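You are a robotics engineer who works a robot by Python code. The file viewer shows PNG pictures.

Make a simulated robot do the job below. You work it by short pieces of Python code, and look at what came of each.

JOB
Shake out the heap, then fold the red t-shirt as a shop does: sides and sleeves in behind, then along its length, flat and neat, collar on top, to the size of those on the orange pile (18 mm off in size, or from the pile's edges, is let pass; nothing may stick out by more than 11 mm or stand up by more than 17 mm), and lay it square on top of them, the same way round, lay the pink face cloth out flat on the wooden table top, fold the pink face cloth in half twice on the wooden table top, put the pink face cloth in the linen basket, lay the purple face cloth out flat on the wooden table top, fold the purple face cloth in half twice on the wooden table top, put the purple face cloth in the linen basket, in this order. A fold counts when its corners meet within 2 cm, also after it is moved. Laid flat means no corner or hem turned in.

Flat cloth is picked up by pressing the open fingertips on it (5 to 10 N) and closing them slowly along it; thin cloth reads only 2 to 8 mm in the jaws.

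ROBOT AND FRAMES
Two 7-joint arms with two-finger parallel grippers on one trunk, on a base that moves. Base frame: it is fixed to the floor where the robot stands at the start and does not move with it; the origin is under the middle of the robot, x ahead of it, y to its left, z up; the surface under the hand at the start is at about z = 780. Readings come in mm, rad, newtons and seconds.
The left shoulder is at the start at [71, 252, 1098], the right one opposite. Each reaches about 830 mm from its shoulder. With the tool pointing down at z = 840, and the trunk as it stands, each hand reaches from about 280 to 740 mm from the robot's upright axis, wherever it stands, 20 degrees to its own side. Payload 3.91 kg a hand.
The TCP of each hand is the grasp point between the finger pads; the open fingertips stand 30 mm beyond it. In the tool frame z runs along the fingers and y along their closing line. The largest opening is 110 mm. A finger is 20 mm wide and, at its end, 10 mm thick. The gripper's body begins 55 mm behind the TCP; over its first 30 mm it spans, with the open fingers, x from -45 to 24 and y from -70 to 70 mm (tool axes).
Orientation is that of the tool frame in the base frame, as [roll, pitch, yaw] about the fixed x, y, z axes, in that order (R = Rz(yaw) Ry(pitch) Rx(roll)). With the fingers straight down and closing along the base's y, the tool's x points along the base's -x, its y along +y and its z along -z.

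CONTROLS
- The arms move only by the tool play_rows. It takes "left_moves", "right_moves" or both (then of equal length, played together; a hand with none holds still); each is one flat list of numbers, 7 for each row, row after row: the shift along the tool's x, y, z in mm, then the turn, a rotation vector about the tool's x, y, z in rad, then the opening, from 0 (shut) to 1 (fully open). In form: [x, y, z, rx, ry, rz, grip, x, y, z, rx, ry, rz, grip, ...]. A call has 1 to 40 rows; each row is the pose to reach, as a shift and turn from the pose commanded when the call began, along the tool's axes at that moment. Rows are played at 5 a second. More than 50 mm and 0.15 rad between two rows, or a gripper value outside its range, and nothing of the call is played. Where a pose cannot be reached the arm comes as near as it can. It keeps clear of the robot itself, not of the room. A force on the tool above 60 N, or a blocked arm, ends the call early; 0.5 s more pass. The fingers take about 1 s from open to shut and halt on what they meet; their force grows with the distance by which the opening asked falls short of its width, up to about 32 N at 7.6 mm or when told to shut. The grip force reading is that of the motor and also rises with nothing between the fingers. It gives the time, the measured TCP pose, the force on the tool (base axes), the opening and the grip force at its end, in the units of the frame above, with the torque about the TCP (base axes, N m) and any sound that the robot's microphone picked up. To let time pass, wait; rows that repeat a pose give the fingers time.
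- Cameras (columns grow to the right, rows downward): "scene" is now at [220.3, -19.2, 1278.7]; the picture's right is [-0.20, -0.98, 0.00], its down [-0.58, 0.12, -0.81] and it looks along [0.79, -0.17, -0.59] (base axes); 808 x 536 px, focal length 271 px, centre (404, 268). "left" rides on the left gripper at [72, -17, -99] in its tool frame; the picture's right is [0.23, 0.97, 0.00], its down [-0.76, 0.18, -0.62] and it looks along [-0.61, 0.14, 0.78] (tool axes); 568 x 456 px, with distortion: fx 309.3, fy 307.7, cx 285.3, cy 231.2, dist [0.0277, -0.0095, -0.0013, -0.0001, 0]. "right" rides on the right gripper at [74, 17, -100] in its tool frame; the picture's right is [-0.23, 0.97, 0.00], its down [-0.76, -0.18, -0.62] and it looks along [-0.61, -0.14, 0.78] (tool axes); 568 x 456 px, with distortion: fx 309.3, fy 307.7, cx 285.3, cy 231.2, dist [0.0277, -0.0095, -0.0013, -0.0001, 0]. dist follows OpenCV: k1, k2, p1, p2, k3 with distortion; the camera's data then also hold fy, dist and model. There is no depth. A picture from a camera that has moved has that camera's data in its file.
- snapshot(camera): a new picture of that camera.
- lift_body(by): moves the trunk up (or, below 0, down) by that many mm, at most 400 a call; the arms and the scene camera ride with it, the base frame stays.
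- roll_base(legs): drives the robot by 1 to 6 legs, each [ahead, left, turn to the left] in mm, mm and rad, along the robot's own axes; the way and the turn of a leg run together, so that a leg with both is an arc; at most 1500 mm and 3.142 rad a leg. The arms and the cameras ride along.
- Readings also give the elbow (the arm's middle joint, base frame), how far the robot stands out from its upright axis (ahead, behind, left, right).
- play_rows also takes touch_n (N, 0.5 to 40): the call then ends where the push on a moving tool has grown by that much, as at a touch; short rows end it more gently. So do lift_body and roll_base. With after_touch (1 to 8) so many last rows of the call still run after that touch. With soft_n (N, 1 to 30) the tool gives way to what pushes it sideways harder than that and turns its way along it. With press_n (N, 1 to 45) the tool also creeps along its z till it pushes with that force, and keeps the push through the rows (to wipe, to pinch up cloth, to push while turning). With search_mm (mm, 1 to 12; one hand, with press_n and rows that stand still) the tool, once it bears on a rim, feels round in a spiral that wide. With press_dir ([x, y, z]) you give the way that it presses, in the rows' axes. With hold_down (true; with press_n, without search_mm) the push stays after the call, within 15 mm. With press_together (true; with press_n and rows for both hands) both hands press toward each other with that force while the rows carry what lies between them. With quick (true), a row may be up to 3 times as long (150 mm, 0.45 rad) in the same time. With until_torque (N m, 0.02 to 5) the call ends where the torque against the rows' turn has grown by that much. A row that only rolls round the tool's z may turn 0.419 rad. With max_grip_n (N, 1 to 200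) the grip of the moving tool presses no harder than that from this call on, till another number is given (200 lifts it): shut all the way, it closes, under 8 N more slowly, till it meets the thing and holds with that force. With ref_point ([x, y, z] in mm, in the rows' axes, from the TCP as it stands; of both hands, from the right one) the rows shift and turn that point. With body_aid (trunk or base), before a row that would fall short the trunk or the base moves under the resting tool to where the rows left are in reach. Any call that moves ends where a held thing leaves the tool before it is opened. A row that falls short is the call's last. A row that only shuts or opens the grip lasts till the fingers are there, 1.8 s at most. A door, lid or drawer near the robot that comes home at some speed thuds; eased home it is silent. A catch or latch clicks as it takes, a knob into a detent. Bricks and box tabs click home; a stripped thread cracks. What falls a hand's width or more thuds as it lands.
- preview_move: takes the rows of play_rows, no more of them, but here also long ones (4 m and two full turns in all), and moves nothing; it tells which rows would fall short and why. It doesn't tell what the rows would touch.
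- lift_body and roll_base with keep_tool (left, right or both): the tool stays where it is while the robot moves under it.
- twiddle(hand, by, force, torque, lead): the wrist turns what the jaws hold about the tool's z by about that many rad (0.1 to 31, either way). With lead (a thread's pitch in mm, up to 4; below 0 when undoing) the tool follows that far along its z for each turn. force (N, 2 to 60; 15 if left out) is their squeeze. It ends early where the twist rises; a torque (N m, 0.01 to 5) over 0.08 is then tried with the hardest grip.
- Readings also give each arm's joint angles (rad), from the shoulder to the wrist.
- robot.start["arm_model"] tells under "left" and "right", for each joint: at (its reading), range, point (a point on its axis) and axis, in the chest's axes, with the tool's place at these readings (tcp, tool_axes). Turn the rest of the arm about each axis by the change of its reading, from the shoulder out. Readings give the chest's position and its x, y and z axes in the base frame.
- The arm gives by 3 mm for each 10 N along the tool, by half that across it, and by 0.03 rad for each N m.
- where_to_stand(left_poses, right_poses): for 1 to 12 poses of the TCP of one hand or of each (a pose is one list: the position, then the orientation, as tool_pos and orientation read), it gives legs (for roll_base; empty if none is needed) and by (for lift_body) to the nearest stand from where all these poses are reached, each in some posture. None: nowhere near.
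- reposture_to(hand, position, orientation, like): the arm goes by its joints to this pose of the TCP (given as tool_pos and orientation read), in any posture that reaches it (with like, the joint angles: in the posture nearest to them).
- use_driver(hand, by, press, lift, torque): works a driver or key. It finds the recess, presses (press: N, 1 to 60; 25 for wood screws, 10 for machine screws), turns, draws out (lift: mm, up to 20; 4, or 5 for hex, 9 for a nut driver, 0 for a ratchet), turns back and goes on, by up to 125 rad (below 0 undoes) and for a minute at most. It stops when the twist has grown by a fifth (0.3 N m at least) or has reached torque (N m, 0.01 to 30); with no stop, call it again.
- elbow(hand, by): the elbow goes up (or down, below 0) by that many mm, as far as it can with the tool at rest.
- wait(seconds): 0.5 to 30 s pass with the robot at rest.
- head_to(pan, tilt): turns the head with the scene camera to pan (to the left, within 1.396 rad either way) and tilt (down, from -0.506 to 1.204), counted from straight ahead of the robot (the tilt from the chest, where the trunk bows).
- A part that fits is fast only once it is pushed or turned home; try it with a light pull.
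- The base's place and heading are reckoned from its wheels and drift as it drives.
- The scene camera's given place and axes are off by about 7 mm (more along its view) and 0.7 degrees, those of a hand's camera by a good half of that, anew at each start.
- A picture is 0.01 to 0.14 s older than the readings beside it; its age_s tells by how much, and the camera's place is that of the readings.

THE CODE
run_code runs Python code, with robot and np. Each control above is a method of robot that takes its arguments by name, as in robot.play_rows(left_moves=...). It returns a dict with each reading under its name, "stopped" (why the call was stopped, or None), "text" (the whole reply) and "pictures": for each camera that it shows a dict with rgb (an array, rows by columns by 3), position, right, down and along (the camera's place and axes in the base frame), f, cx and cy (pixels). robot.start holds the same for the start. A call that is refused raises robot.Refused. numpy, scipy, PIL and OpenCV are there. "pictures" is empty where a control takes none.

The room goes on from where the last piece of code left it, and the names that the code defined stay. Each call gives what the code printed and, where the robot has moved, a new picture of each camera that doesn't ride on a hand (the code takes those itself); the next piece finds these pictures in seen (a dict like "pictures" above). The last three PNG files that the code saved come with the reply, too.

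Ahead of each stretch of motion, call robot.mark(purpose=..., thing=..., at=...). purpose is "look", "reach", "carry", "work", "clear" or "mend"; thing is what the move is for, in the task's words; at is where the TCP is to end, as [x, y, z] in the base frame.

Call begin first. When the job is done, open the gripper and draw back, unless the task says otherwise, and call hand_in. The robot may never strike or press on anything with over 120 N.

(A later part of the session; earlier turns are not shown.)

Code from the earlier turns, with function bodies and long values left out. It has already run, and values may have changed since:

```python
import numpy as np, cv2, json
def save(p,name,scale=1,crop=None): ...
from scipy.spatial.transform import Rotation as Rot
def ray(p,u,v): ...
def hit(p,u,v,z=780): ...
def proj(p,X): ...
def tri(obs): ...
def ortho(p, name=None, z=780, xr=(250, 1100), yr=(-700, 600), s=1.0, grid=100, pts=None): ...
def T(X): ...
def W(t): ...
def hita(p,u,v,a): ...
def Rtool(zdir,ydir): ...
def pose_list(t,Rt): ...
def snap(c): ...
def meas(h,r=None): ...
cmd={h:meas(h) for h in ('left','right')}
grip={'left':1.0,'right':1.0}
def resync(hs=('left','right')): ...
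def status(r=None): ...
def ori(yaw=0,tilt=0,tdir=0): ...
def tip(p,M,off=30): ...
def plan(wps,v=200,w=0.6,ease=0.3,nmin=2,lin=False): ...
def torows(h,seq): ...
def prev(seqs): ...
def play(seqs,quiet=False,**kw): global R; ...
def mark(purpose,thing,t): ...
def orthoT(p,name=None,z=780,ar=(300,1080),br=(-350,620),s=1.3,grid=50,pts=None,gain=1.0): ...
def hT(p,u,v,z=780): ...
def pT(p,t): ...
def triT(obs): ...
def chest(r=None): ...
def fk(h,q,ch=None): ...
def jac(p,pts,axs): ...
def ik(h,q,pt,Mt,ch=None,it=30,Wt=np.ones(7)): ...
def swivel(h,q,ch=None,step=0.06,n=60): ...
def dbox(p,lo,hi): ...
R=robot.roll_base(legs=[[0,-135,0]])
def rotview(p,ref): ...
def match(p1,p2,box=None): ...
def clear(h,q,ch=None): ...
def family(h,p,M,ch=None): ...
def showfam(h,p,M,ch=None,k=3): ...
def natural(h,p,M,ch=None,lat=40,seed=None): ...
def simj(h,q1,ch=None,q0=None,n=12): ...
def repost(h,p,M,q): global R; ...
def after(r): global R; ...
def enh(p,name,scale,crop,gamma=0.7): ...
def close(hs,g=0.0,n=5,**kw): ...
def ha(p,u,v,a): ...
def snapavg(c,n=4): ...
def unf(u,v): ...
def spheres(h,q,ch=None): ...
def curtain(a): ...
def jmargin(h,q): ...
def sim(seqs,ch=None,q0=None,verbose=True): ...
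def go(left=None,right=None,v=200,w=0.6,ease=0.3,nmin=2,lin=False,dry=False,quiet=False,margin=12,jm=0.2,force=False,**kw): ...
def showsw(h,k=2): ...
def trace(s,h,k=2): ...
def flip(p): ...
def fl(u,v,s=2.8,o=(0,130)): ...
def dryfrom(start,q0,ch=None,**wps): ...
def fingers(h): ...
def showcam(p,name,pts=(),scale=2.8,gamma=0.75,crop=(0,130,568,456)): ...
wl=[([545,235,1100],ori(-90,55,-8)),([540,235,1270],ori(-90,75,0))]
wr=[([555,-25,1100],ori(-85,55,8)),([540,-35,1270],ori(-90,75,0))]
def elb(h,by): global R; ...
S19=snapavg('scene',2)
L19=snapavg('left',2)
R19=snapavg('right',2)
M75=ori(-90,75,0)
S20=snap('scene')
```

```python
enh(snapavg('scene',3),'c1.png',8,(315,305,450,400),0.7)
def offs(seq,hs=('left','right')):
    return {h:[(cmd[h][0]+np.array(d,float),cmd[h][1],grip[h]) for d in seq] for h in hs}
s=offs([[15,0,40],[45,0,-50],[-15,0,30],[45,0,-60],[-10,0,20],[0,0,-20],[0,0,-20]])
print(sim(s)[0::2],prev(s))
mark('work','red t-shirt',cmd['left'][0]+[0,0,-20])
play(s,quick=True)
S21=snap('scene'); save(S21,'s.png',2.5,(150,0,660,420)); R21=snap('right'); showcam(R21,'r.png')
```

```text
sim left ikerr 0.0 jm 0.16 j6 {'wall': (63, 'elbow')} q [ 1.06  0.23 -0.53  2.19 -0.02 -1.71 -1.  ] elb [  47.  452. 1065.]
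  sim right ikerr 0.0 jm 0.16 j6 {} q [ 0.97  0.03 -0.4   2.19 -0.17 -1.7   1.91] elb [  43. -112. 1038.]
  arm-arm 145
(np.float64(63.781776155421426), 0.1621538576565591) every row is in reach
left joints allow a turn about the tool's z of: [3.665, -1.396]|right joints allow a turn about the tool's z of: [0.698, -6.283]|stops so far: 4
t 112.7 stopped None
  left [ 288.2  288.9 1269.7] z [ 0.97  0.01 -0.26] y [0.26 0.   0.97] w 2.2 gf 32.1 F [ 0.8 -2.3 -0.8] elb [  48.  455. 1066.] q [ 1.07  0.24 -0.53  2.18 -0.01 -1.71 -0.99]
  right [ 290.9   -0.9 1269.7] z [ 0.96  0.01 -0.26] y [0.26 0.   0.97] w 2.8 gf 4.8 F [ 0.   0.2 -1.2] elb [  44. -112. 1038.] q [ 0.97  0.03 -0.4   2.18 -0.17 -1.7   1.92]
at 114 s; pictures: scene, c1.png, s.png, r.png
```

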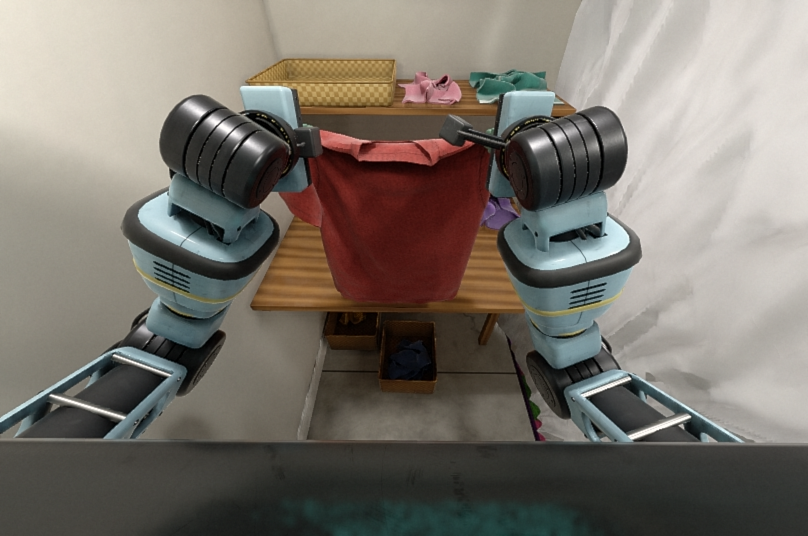

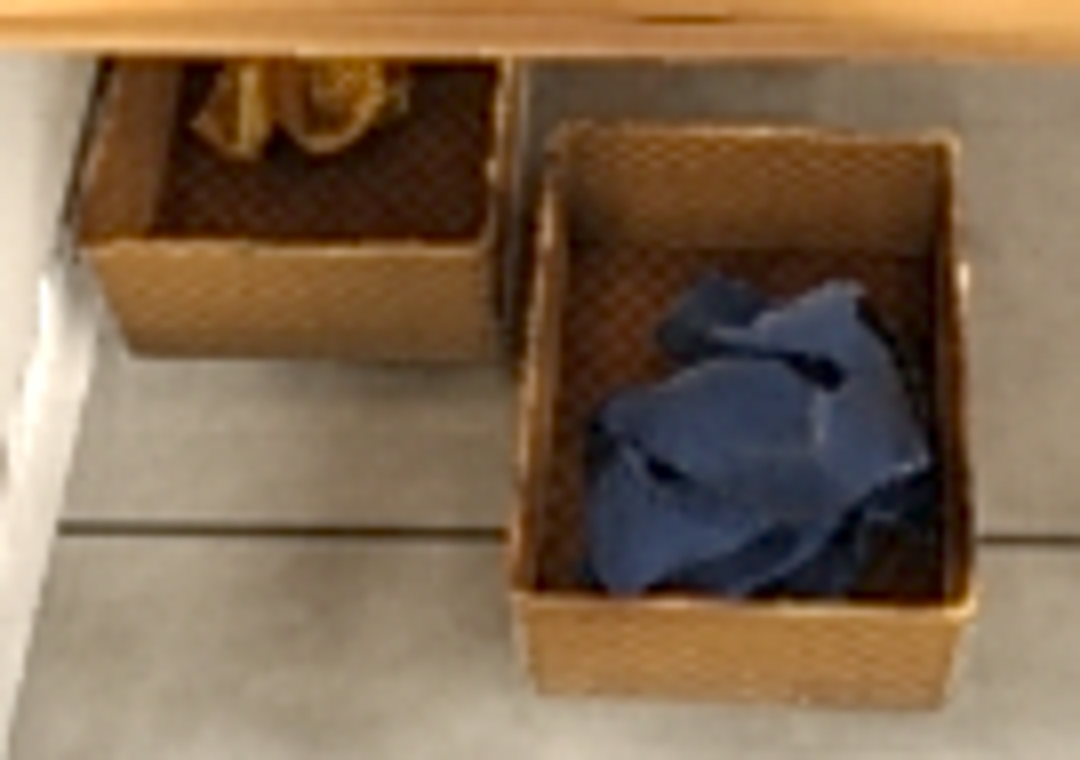

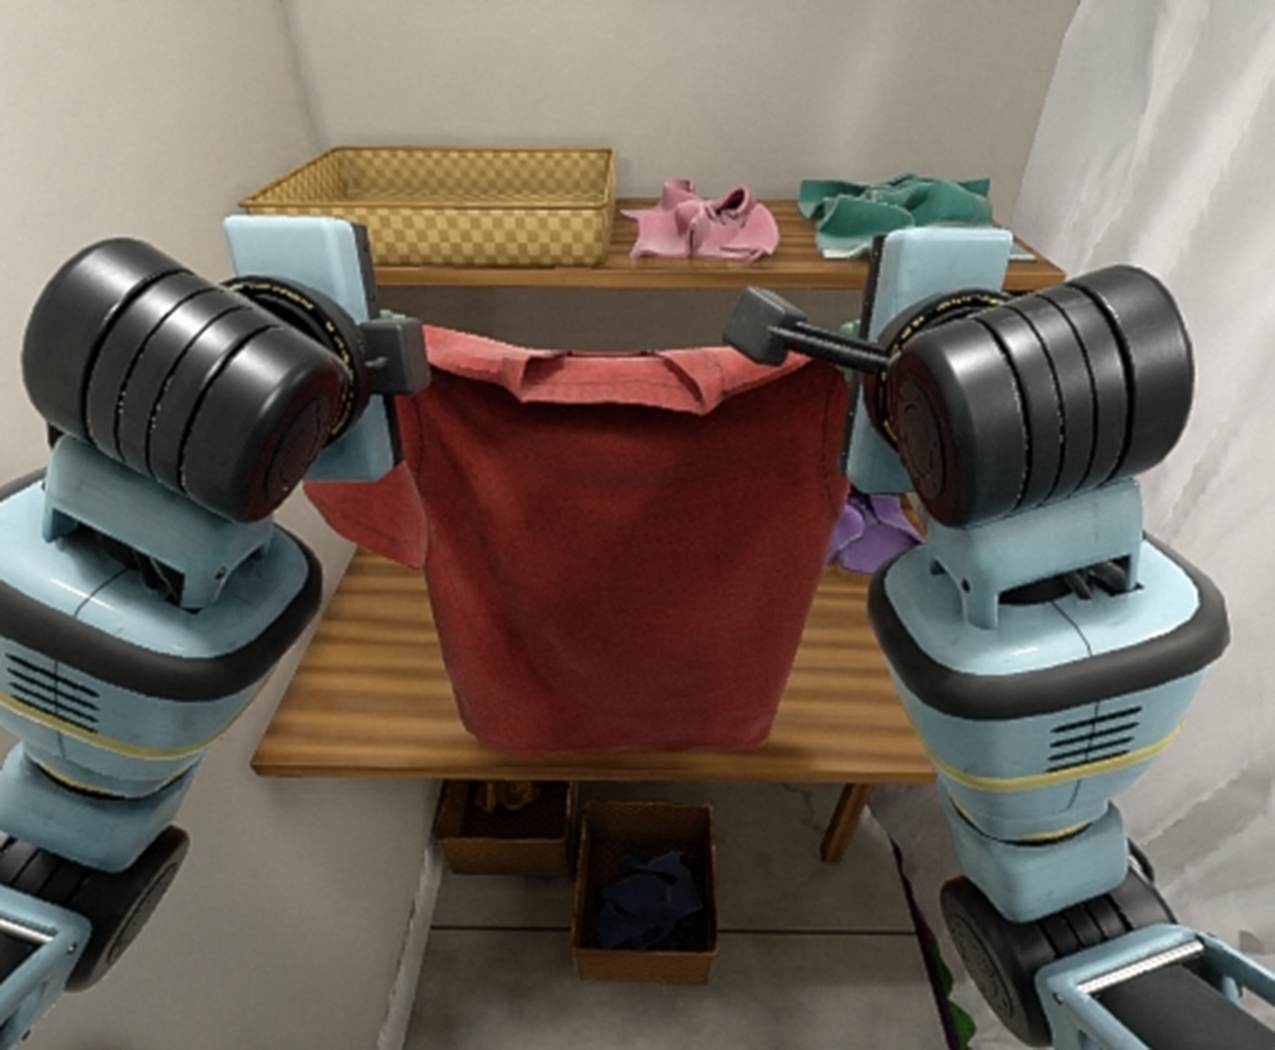

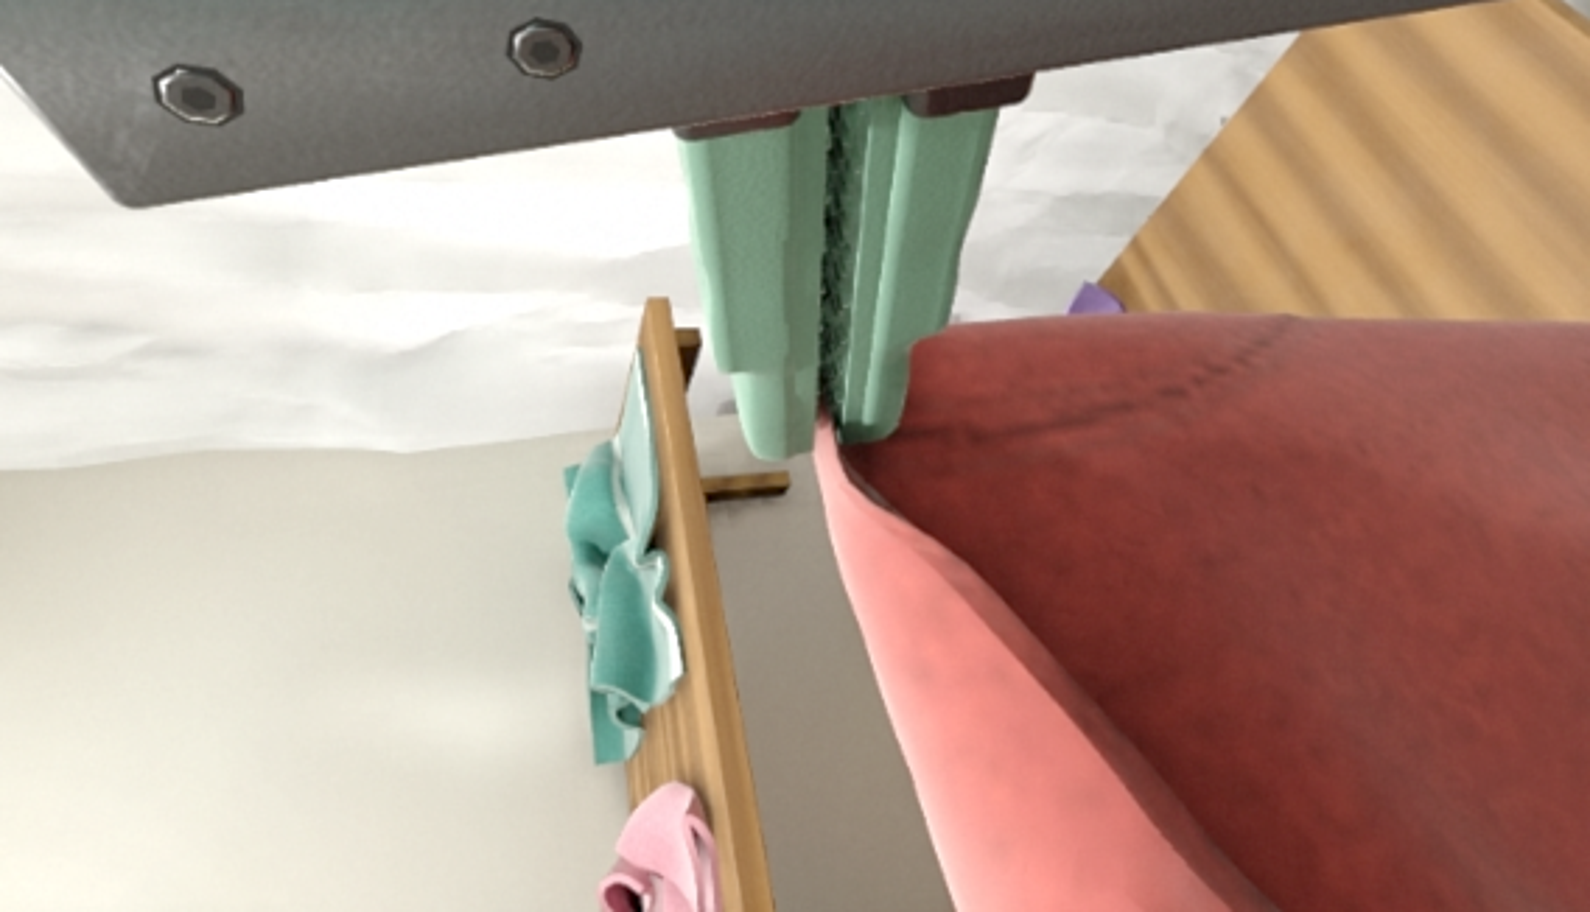

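```python
def rz(d): return Rot.from_euler('z',d,degrees=True).as_matrix()
Ml=ori(-90,38,0); Mr=rz(-25)@ori(-90,38,0)
wl=[(tip([300,289,1000],Ml),Ml)]; wr=[(tip([300,-1,1000],Mr),Mr)]
s=go(left=wl,right=wr,dry=True)
```

```text
sim left ikerr 0.1 jm 0.23 j6 {'wall': (63, 'elbow')} q [ 0.76  0.25 -0.54  1.96  0.18 -1.76 -0.98] elb [-22. 456. 992.]
  sim right ikerr 0.2 jm 0.11 j6 {} q [ 0.69 -0.11 -0.43  1.84 -0.41 -1.89  2.25] elb [-28. -66. 978.]
  arm-arm 125
9 rows: every row is in reach
at 116 s; pictures: scene
```

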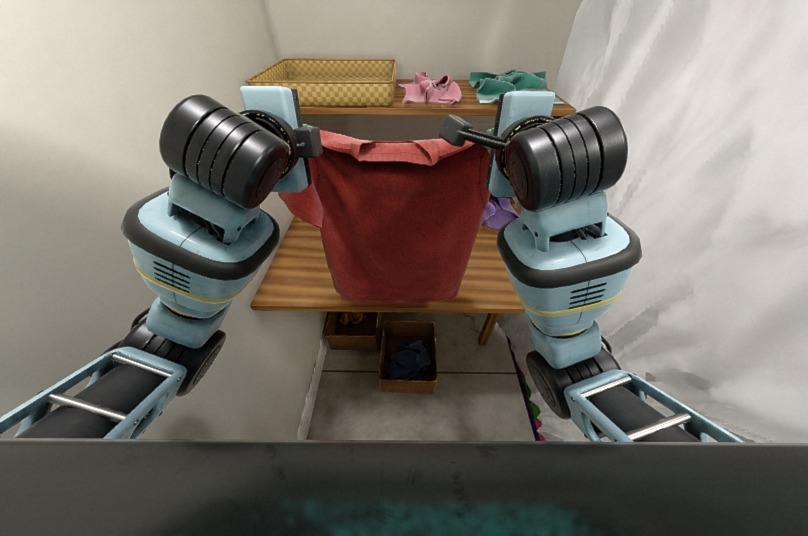

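```python
Ml=ori(-90,35,0); Mr=ori(-110,35,0)
wl=[(tip([300,289,950],Ml),Ml)]; wr=[(tip([300,-1,950],Mr),Mr)]
s=go(left=wl,right=wr,dry=True)
mark('work','red t-shirt',wl[-1][0])
go(left=wl,right=wr,v=160,quiet=True); status()
S22=snap('scene'); save(S22,'s.png',3.5,(230,130,600,420)); R22=snap('right'); showcam(R22,'r.png')
```

```text
sim left ikerr 0.2 jm 0.27 j6 {'wall': (59, 'elbow')} q [ 0.7   0.26 -0.56  1.89  0.18 -1.67 -0.97] elb [-37. 458. 981.]
  sim right ikerr 0.2 jm 0.26 j6 {} q [ 0.55 -0.07 -0.29  1.89 -0.14 -1.69  2.18] elb [-65. -85. 953.]
  arm-arm 145
9 rows: every row is in reach
left joints allow a turn about the tool's z of: [3.316, -1.396]|right joints allow a turn about the tool's z of: [0.349, -6.283]|stops so far: 4
t 118.5 stopped None
  left [283.9 289.3 973.6] z [ 0.57 -0.   -0.82] y [0.82 0.   0.57] w 2.2 gf 31.6 F [ 0.4 -1.5 -0.5] elb [-37. 459. 982.] q [ 0.7   0.26 -0.56  1.88  0.18 -1.66 -0.97]
  right [283.6  -1.5 973.7] z [ 0.57  0.   -0.82] y [ 0.77 -0.34  0.54] w 2.8 gf 5.2 F [-0.1  0.3 -0.9] elb [-65. -84. 954.] q [ 0.55 -0.07 -0.28  1.89 -0.14 -1.69  2.18]
at 119 s; pictures: scene, s.png, r.png
```

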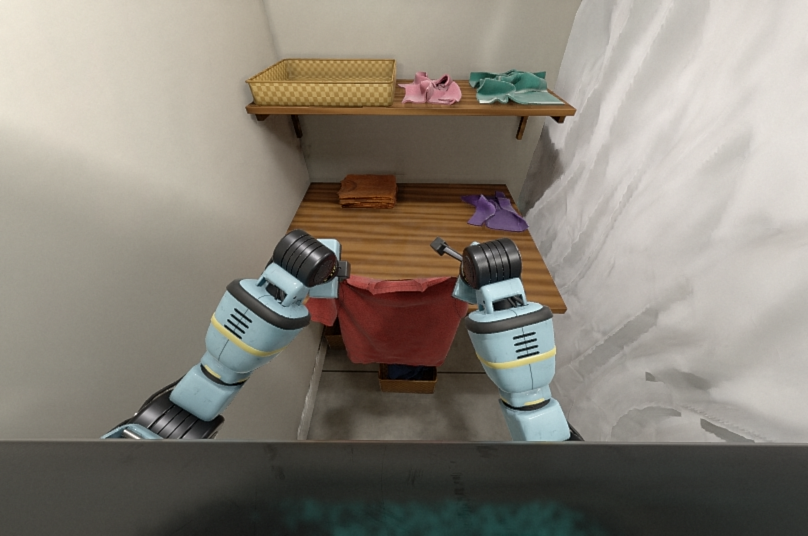

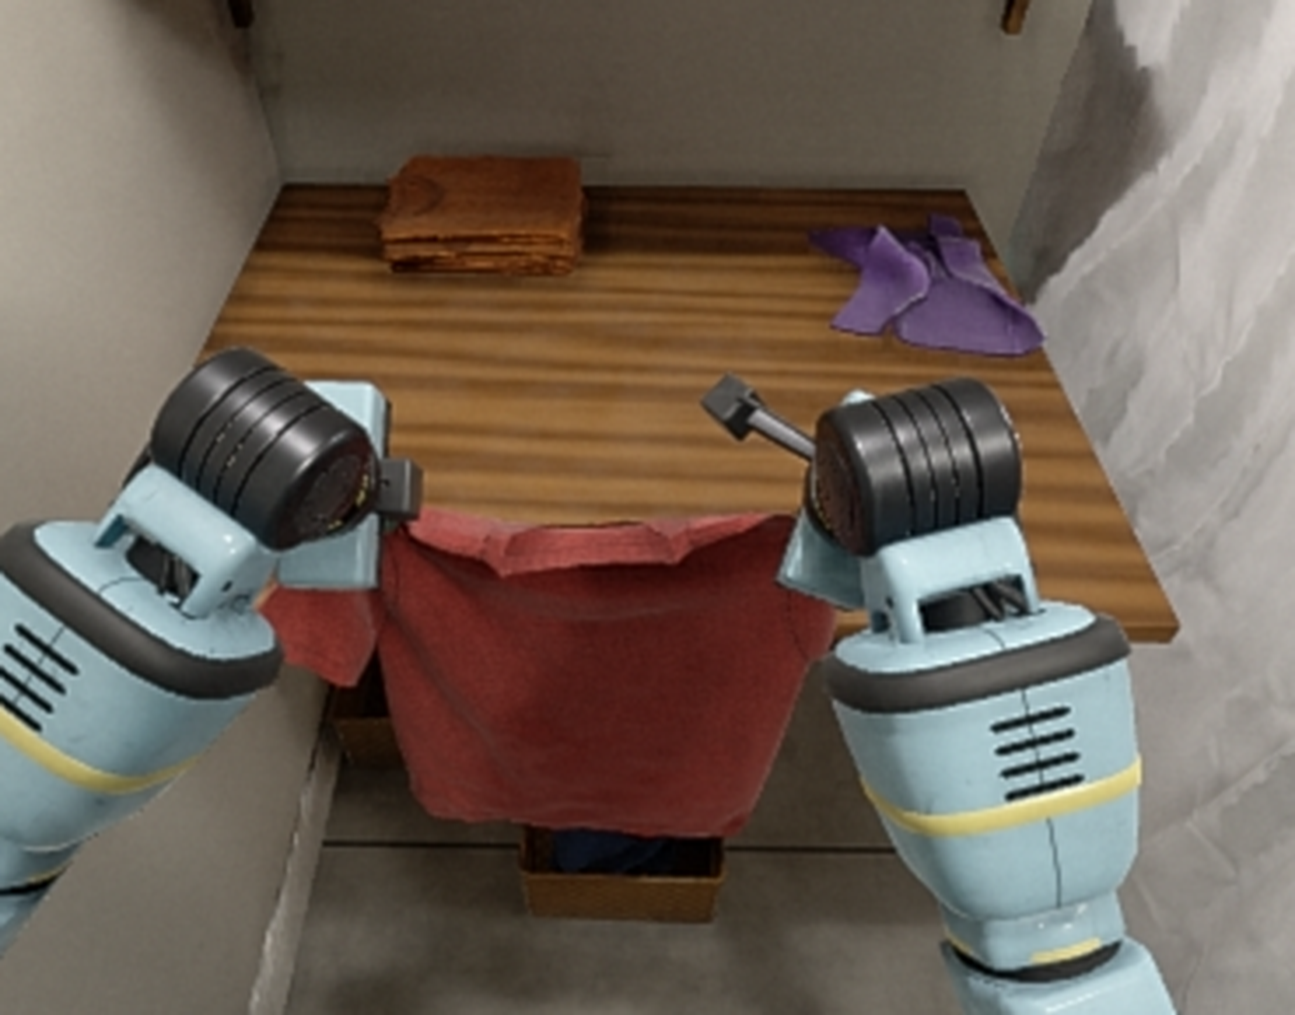

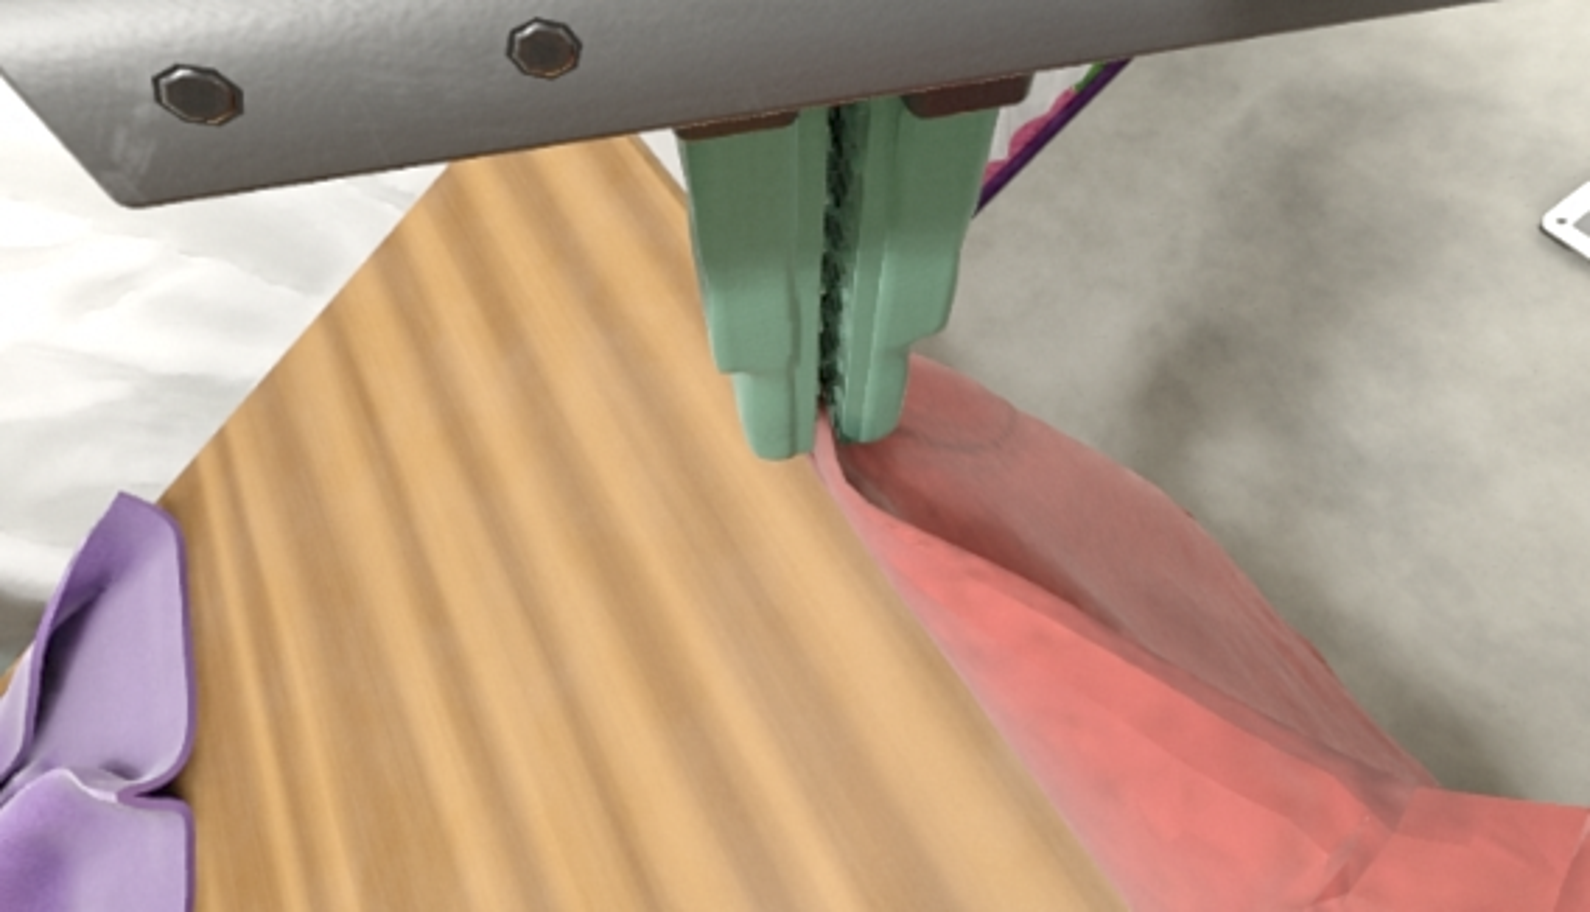

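```python
mark('work','red t-shirt',[555,145,975])
after(robot.roll_base(legs=[[272,0,-0.012]]))
S23=snap('scene'); save(S23,'s.png',3.5,(230,150,600,440))
for n,(u,v) in dict().items(): pass
```

```text
t 121.6 stopped None
  left [560.4 285.7 973.8] z [ 0.57 -0.   -0.82] y [ 0.82 -0.01  0.57] w 2.2 gf 32.1 F [ 0.2 -1.3 -0.9] elb [241. 459. 982.] q [ 0.7   0.26 -0.56  1.88  0.18 -1.66 -0.97]
  right [557.3  -5.1 973.6] z [ 0.57 -0.01 -0.82] y [ 0.77 -0.35  0.54] w 2.8 gf 5.0 F [-0.3  0.2 -0.8] elb [207. -83. 954.] q [ 0.55 -0.07 -0.28  1.89 -0.14 -1.69  2.18]
base [ 43.55 139.28] 0.005 [550.0, 280.0, 390.0, 310.0] chest [  36.71  136.09 1253.9 ] [ 0.99  0.   -0.17] [-503.0, 11.0]
at 122 s; pictures: scene, s.png
```

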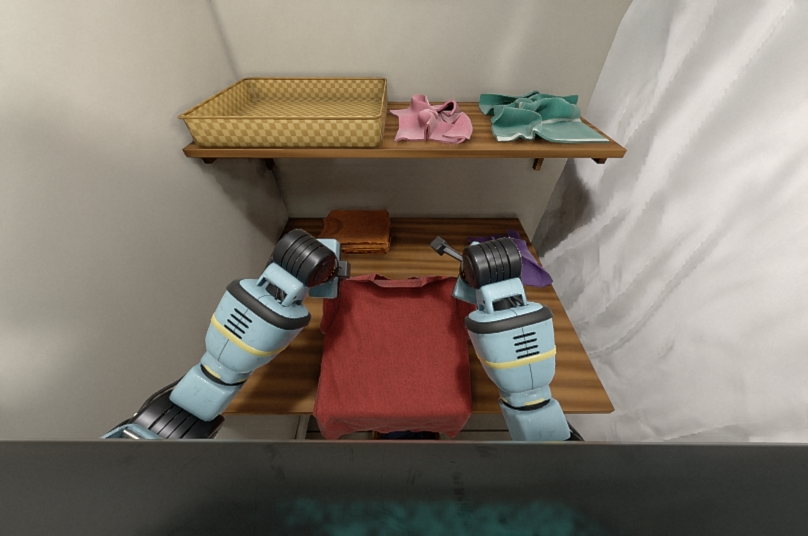

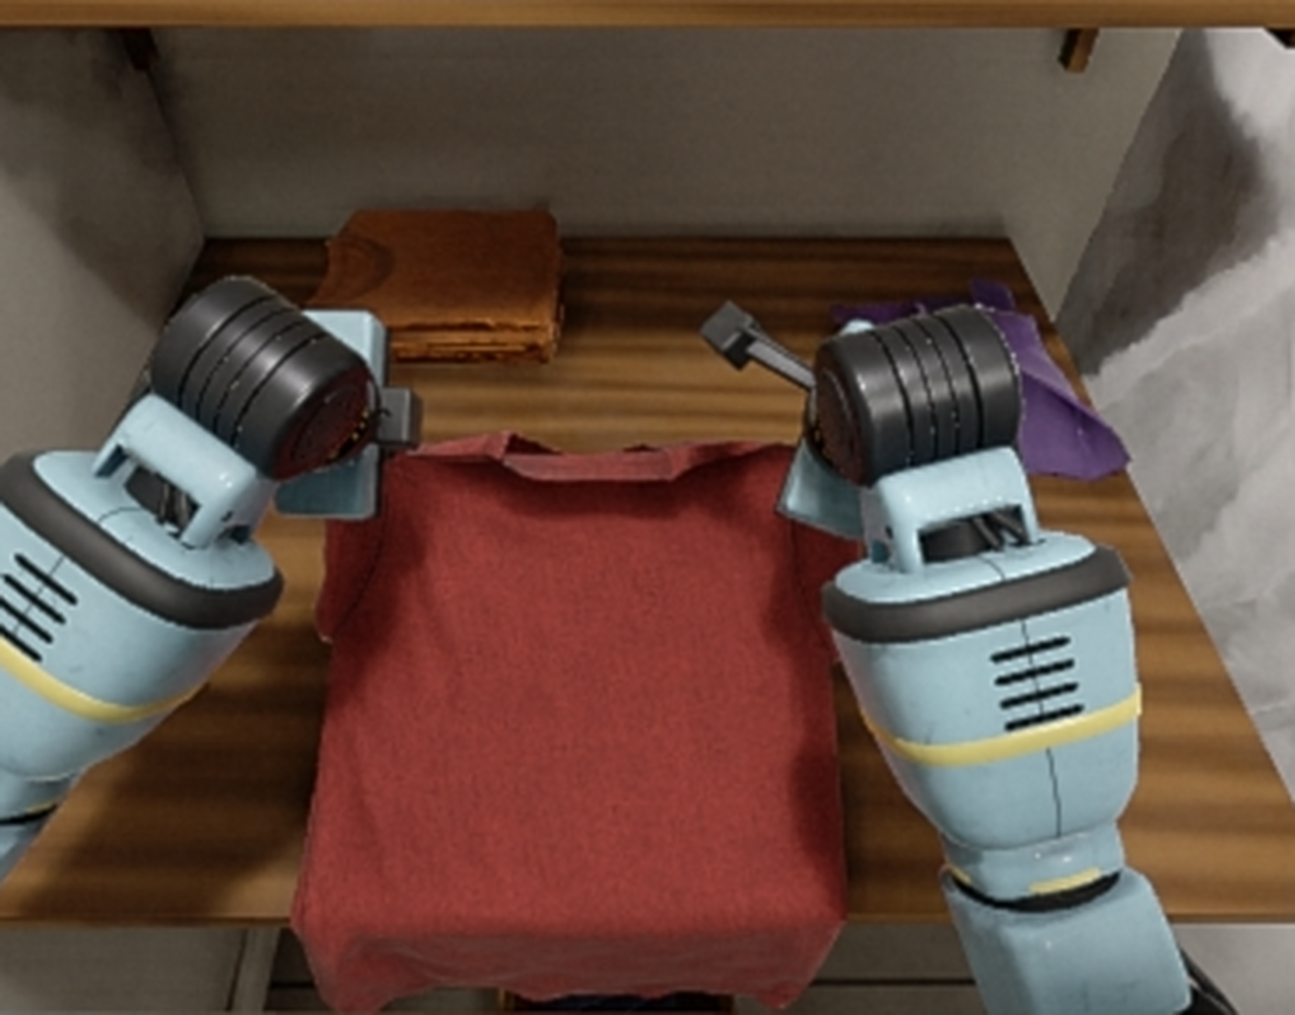

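```python
L23=snap('left'); R23=snap('right')
showcam(L23,'l.png',scale=2); showcam(R23,'r.png',scale=2)
for n,(u,v) in dict(el=(293,920),er=(845,920),tl=(0,920),tr=(1290,918),bl=(205,238),br=(1010,238)).items(): print(n,hT(S23,230+u/3.5,150+v/3.5,782).round())
```

```text
el [339. 335. 782.]
er [340. -11. 782.]
tl [339. 518. 782.]
tr [ 342. -290.  782.]
bl [1063.  606.  782.]
br [1065. -325.  782.]
at 123 s; pictures: l.png, r.png
```

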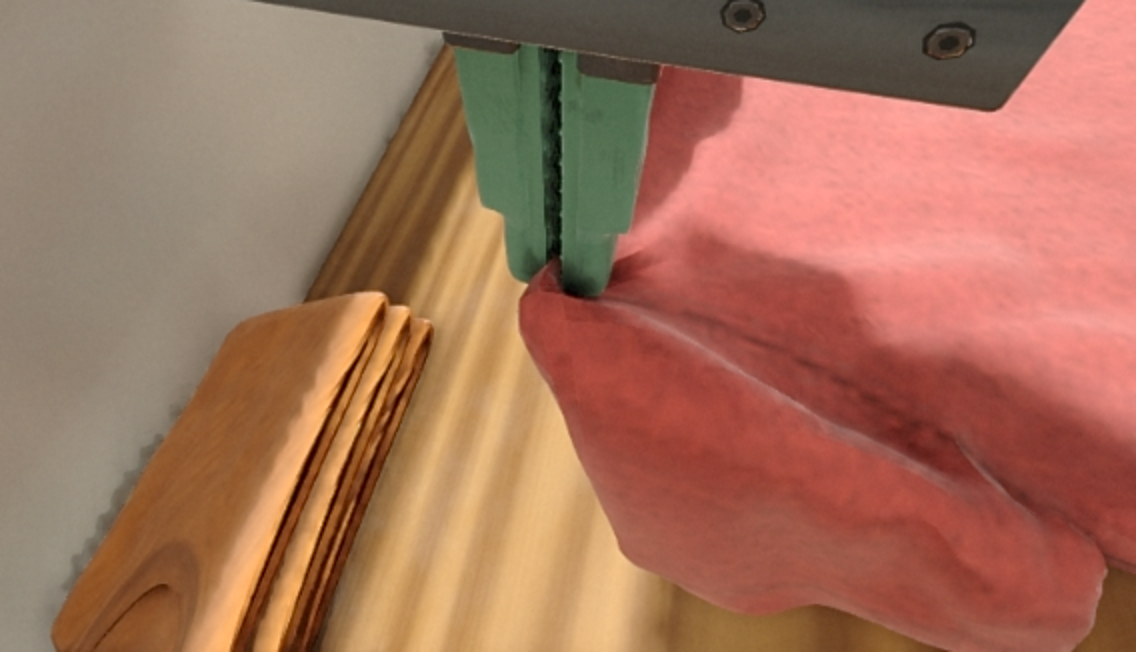

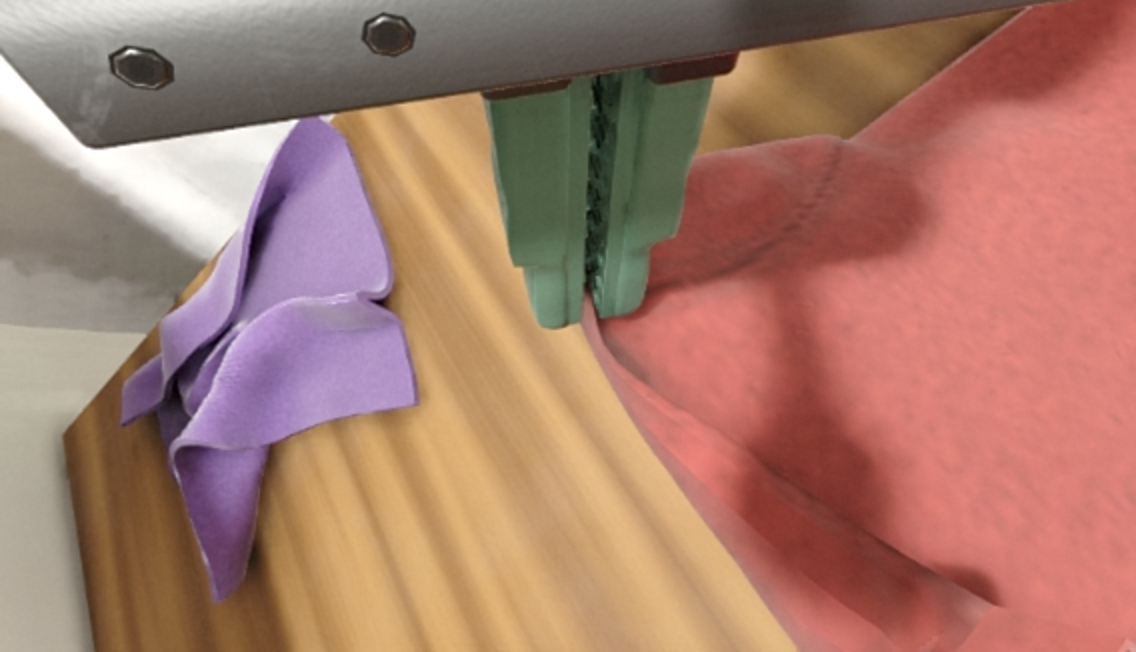

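```python
Ml=ori(-90,38,0); Mr=ori(-100,38,0)
wl=[(tip([695,298,945],Ml),Ml)]; wr=[(tip([695,8,945],Mr),Mr)]
mark('work','red t-shirt',wl[-1][0])
go(left=wl,right=wr,v=130)
after(robot.lift_body(by=-100,keep_tool='both'))
S24=snap('scene'); save(S24,'s.png',3,(200,130,620,440)); L24=snap('left'); showcam(L24,'l.png',scale=2)
```

```text
sim left ikerr 0.1 jm 0.36 j6 {'wall': (63, 'elbow')} q [ 0.92  0.18 -0.55  1.4   0.2  -1.38 -1.07] elb [ 298.  434. 1026.]
  sim right ikerr 0.1 jm 0.33 j2 {} q [ 0.84 -0.07 -0.29  1.37 -0.06 -1.4   2.05] elb [ 286.  -84. 1009.]
  arm-arm 152
left joints allow a turn about the tool's z of: [2.967, -1.92]|right joints allow a turn about the tool's z of: [0.698, -6.283]|stops so far: 4
t 125.9 stopped None
  left [675.3 298.7 969. ] z [ 0.62 -0.   -0.79] y [0.79 0.   0.62] w 2.2 gf 32.3 F [ 0.  -1.4 -0.5] elb [ 298.  436. 1025.] q [ 0.92  0.19 -0.55  1.41  0.21 -1.38 -1.07]
  right [675.    8.6 969.5] z [ 0.62  0.   -0.79] y [ 0.78 -0.17  0.61] w 2.8 gf 5.0 F [-0.4  0.1 -0.5] elb [ 284.  -83. 1008.] q [ 0.84 -0.07 -0.29  1.38 -0.07 -1.4   2.05]
t 128.1 stopped None
  left [675.3 298.6 970.8] z [ 0.62 -0.   -0.78] y [0.78 0.   0.62] w 2.2 gf 31.7 F [ 0.8 -1.3 -0.7] elb [359. 436. 928.] q [ 1.25  0.18 -0.46  1.73  0.22 -1.75 -1.08]
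  right [675.3   8.6 971.1] z [ 0.62  0.   -0.79] y [ 0.77 -0.17  0.61] w 2.8 gf 4.7 F [-0.3 -0.1 -0.6] elb [347. -73. 911.] q [ 1.18 -0.1  -0.27  1.7  -0.08 -1.78  2.  ]
base [ 43.86 139.28] 0.005 [660.0, 290.0, 360.0, 310.0] chest [  88.61  136.13 1149.5 ] [ 0.9   0.   -0.45] [-403.0, 111.0]
at 129 s; pictures: scene, s.png, l.png
```

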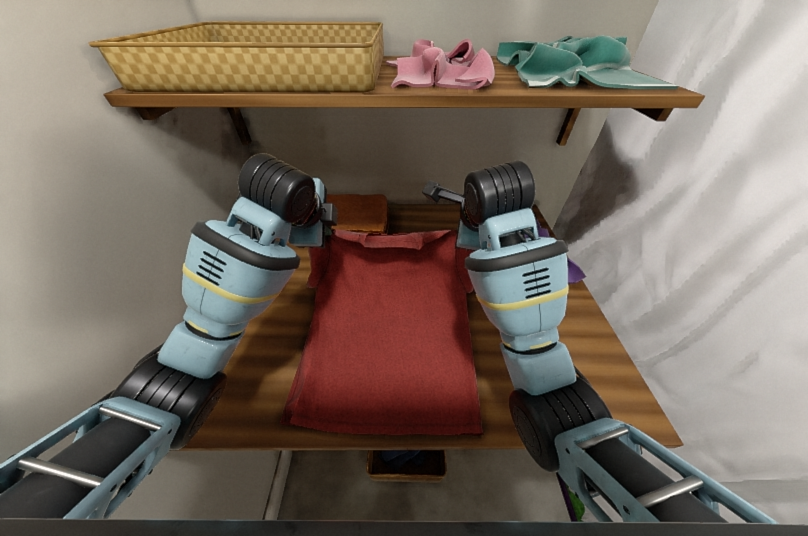

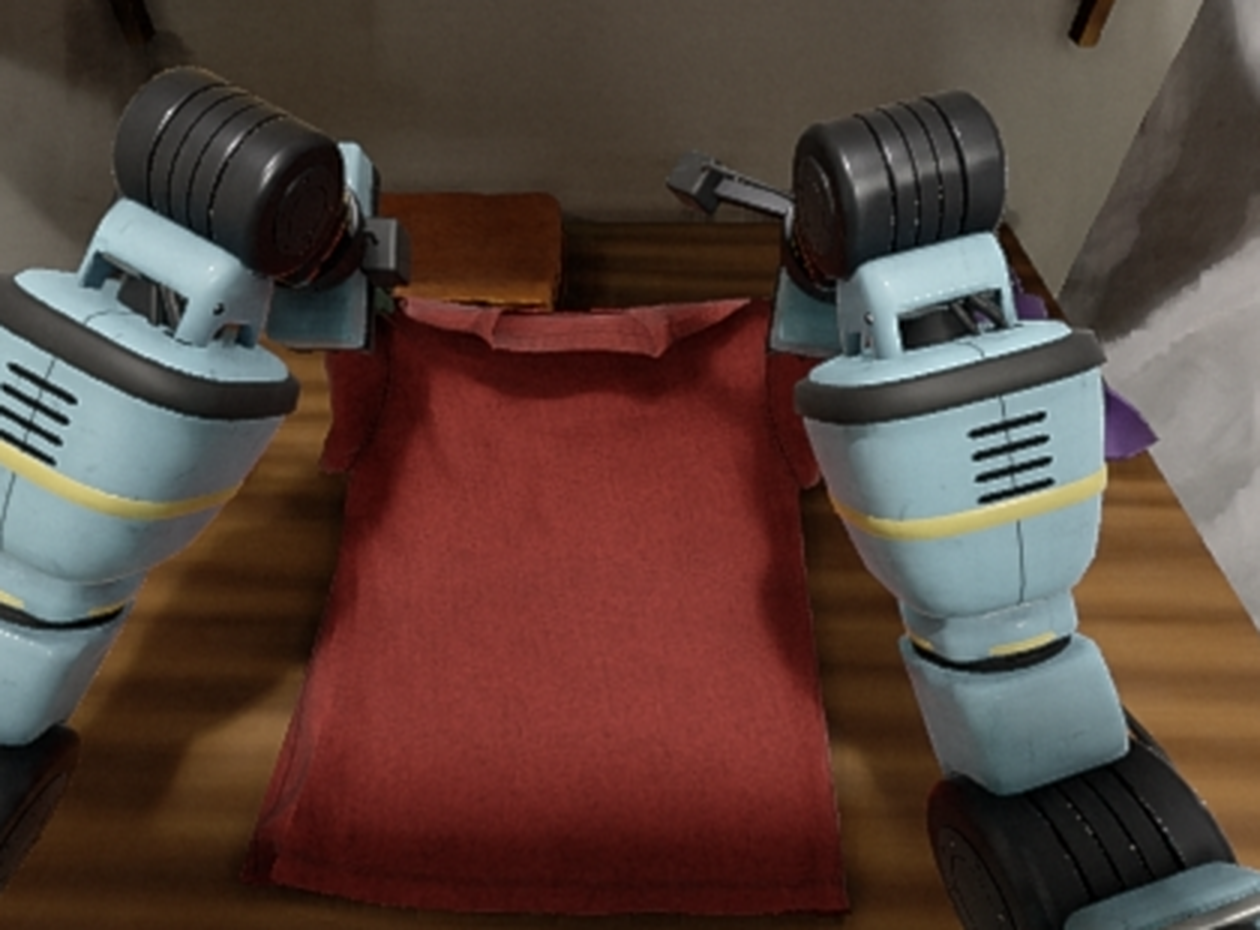

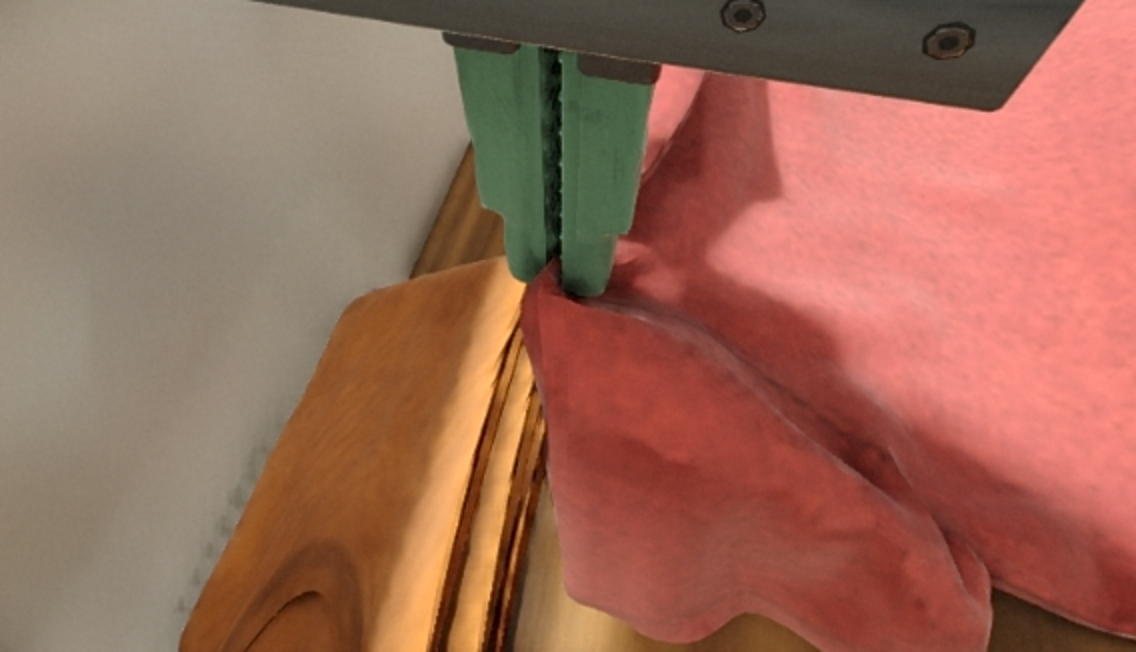

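```python
bc=155
def pair(a,hw,z,t):
    Ml=ori(-90,t,0); Mr=ori(-95,t,0)
    return (tip([a,bc+hw,z],Ml),Ml),(tip([a,bc-hw,z],Mr),Mr)
ps=[pair(712,142,912,35),pair(730,112,870,30),pair(748,115,828,25),pair(762,146,792,20)]
wl=[p[0] for p in ps]; wr=[p[1] for p in ps]
mark('work','red t-shirt',wl[-1][0])
go(left=wl,right=wr,v=100)
S25=snap('scene'); save(S25,'s.png',3,(200,170,620,460)); L25=snap('left'); showcam(L25,'l.png',scale=2); R25=snap('right'); showcam(R25,'r.png',scale=2)
```

```text
sim left ikerr 0.1 jm 0.27 j6 {'table': (70, 'elbow')} q [ 1.42  0.04 -0.48  0.88  0.3  -1.42 -1.24] elb [393. 390. 970.]
  sim right ikerr 0.1 jm 0.24 j6 {'table': (53, 'elbow')} q [ 1.39 -0.12 -0.23  0.84  0.02 -1.43  1.92] elb [389. -67. 968.]
  arm-arm 84
left joints allow a turn about the tool's z of: [1.92, -4.189]|right joints allow a turn about the tool's z of: [1.222, -5.236]|stops so far: 4
t 131.8 stopped None
  left [750.5 301.  818.8] z [ 0.34 -0.   -0.94] y [0.94 0.   0.34] w 2.2 gf 32.0 F [ 0.6 -1.6  0.9] elb [393. 391. 969.] q [ 1.42  0.05 -0.48  0.88  0.31 -1.42 -1.23]
  right [751.6   8.4 819.7] z [ 0.34 -0.   -0.94] y [ 0.94 -0.09  0.34] w 2.8 gf 4.6 F [-0.3  1.1  1.8] elb [389. -64. 968.] q [ 1.39 -0.13 -0.2   0.83 -0.   -1.43  1.91]
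at 133 s; pictures: scene, s.png, l.png, r.png
```

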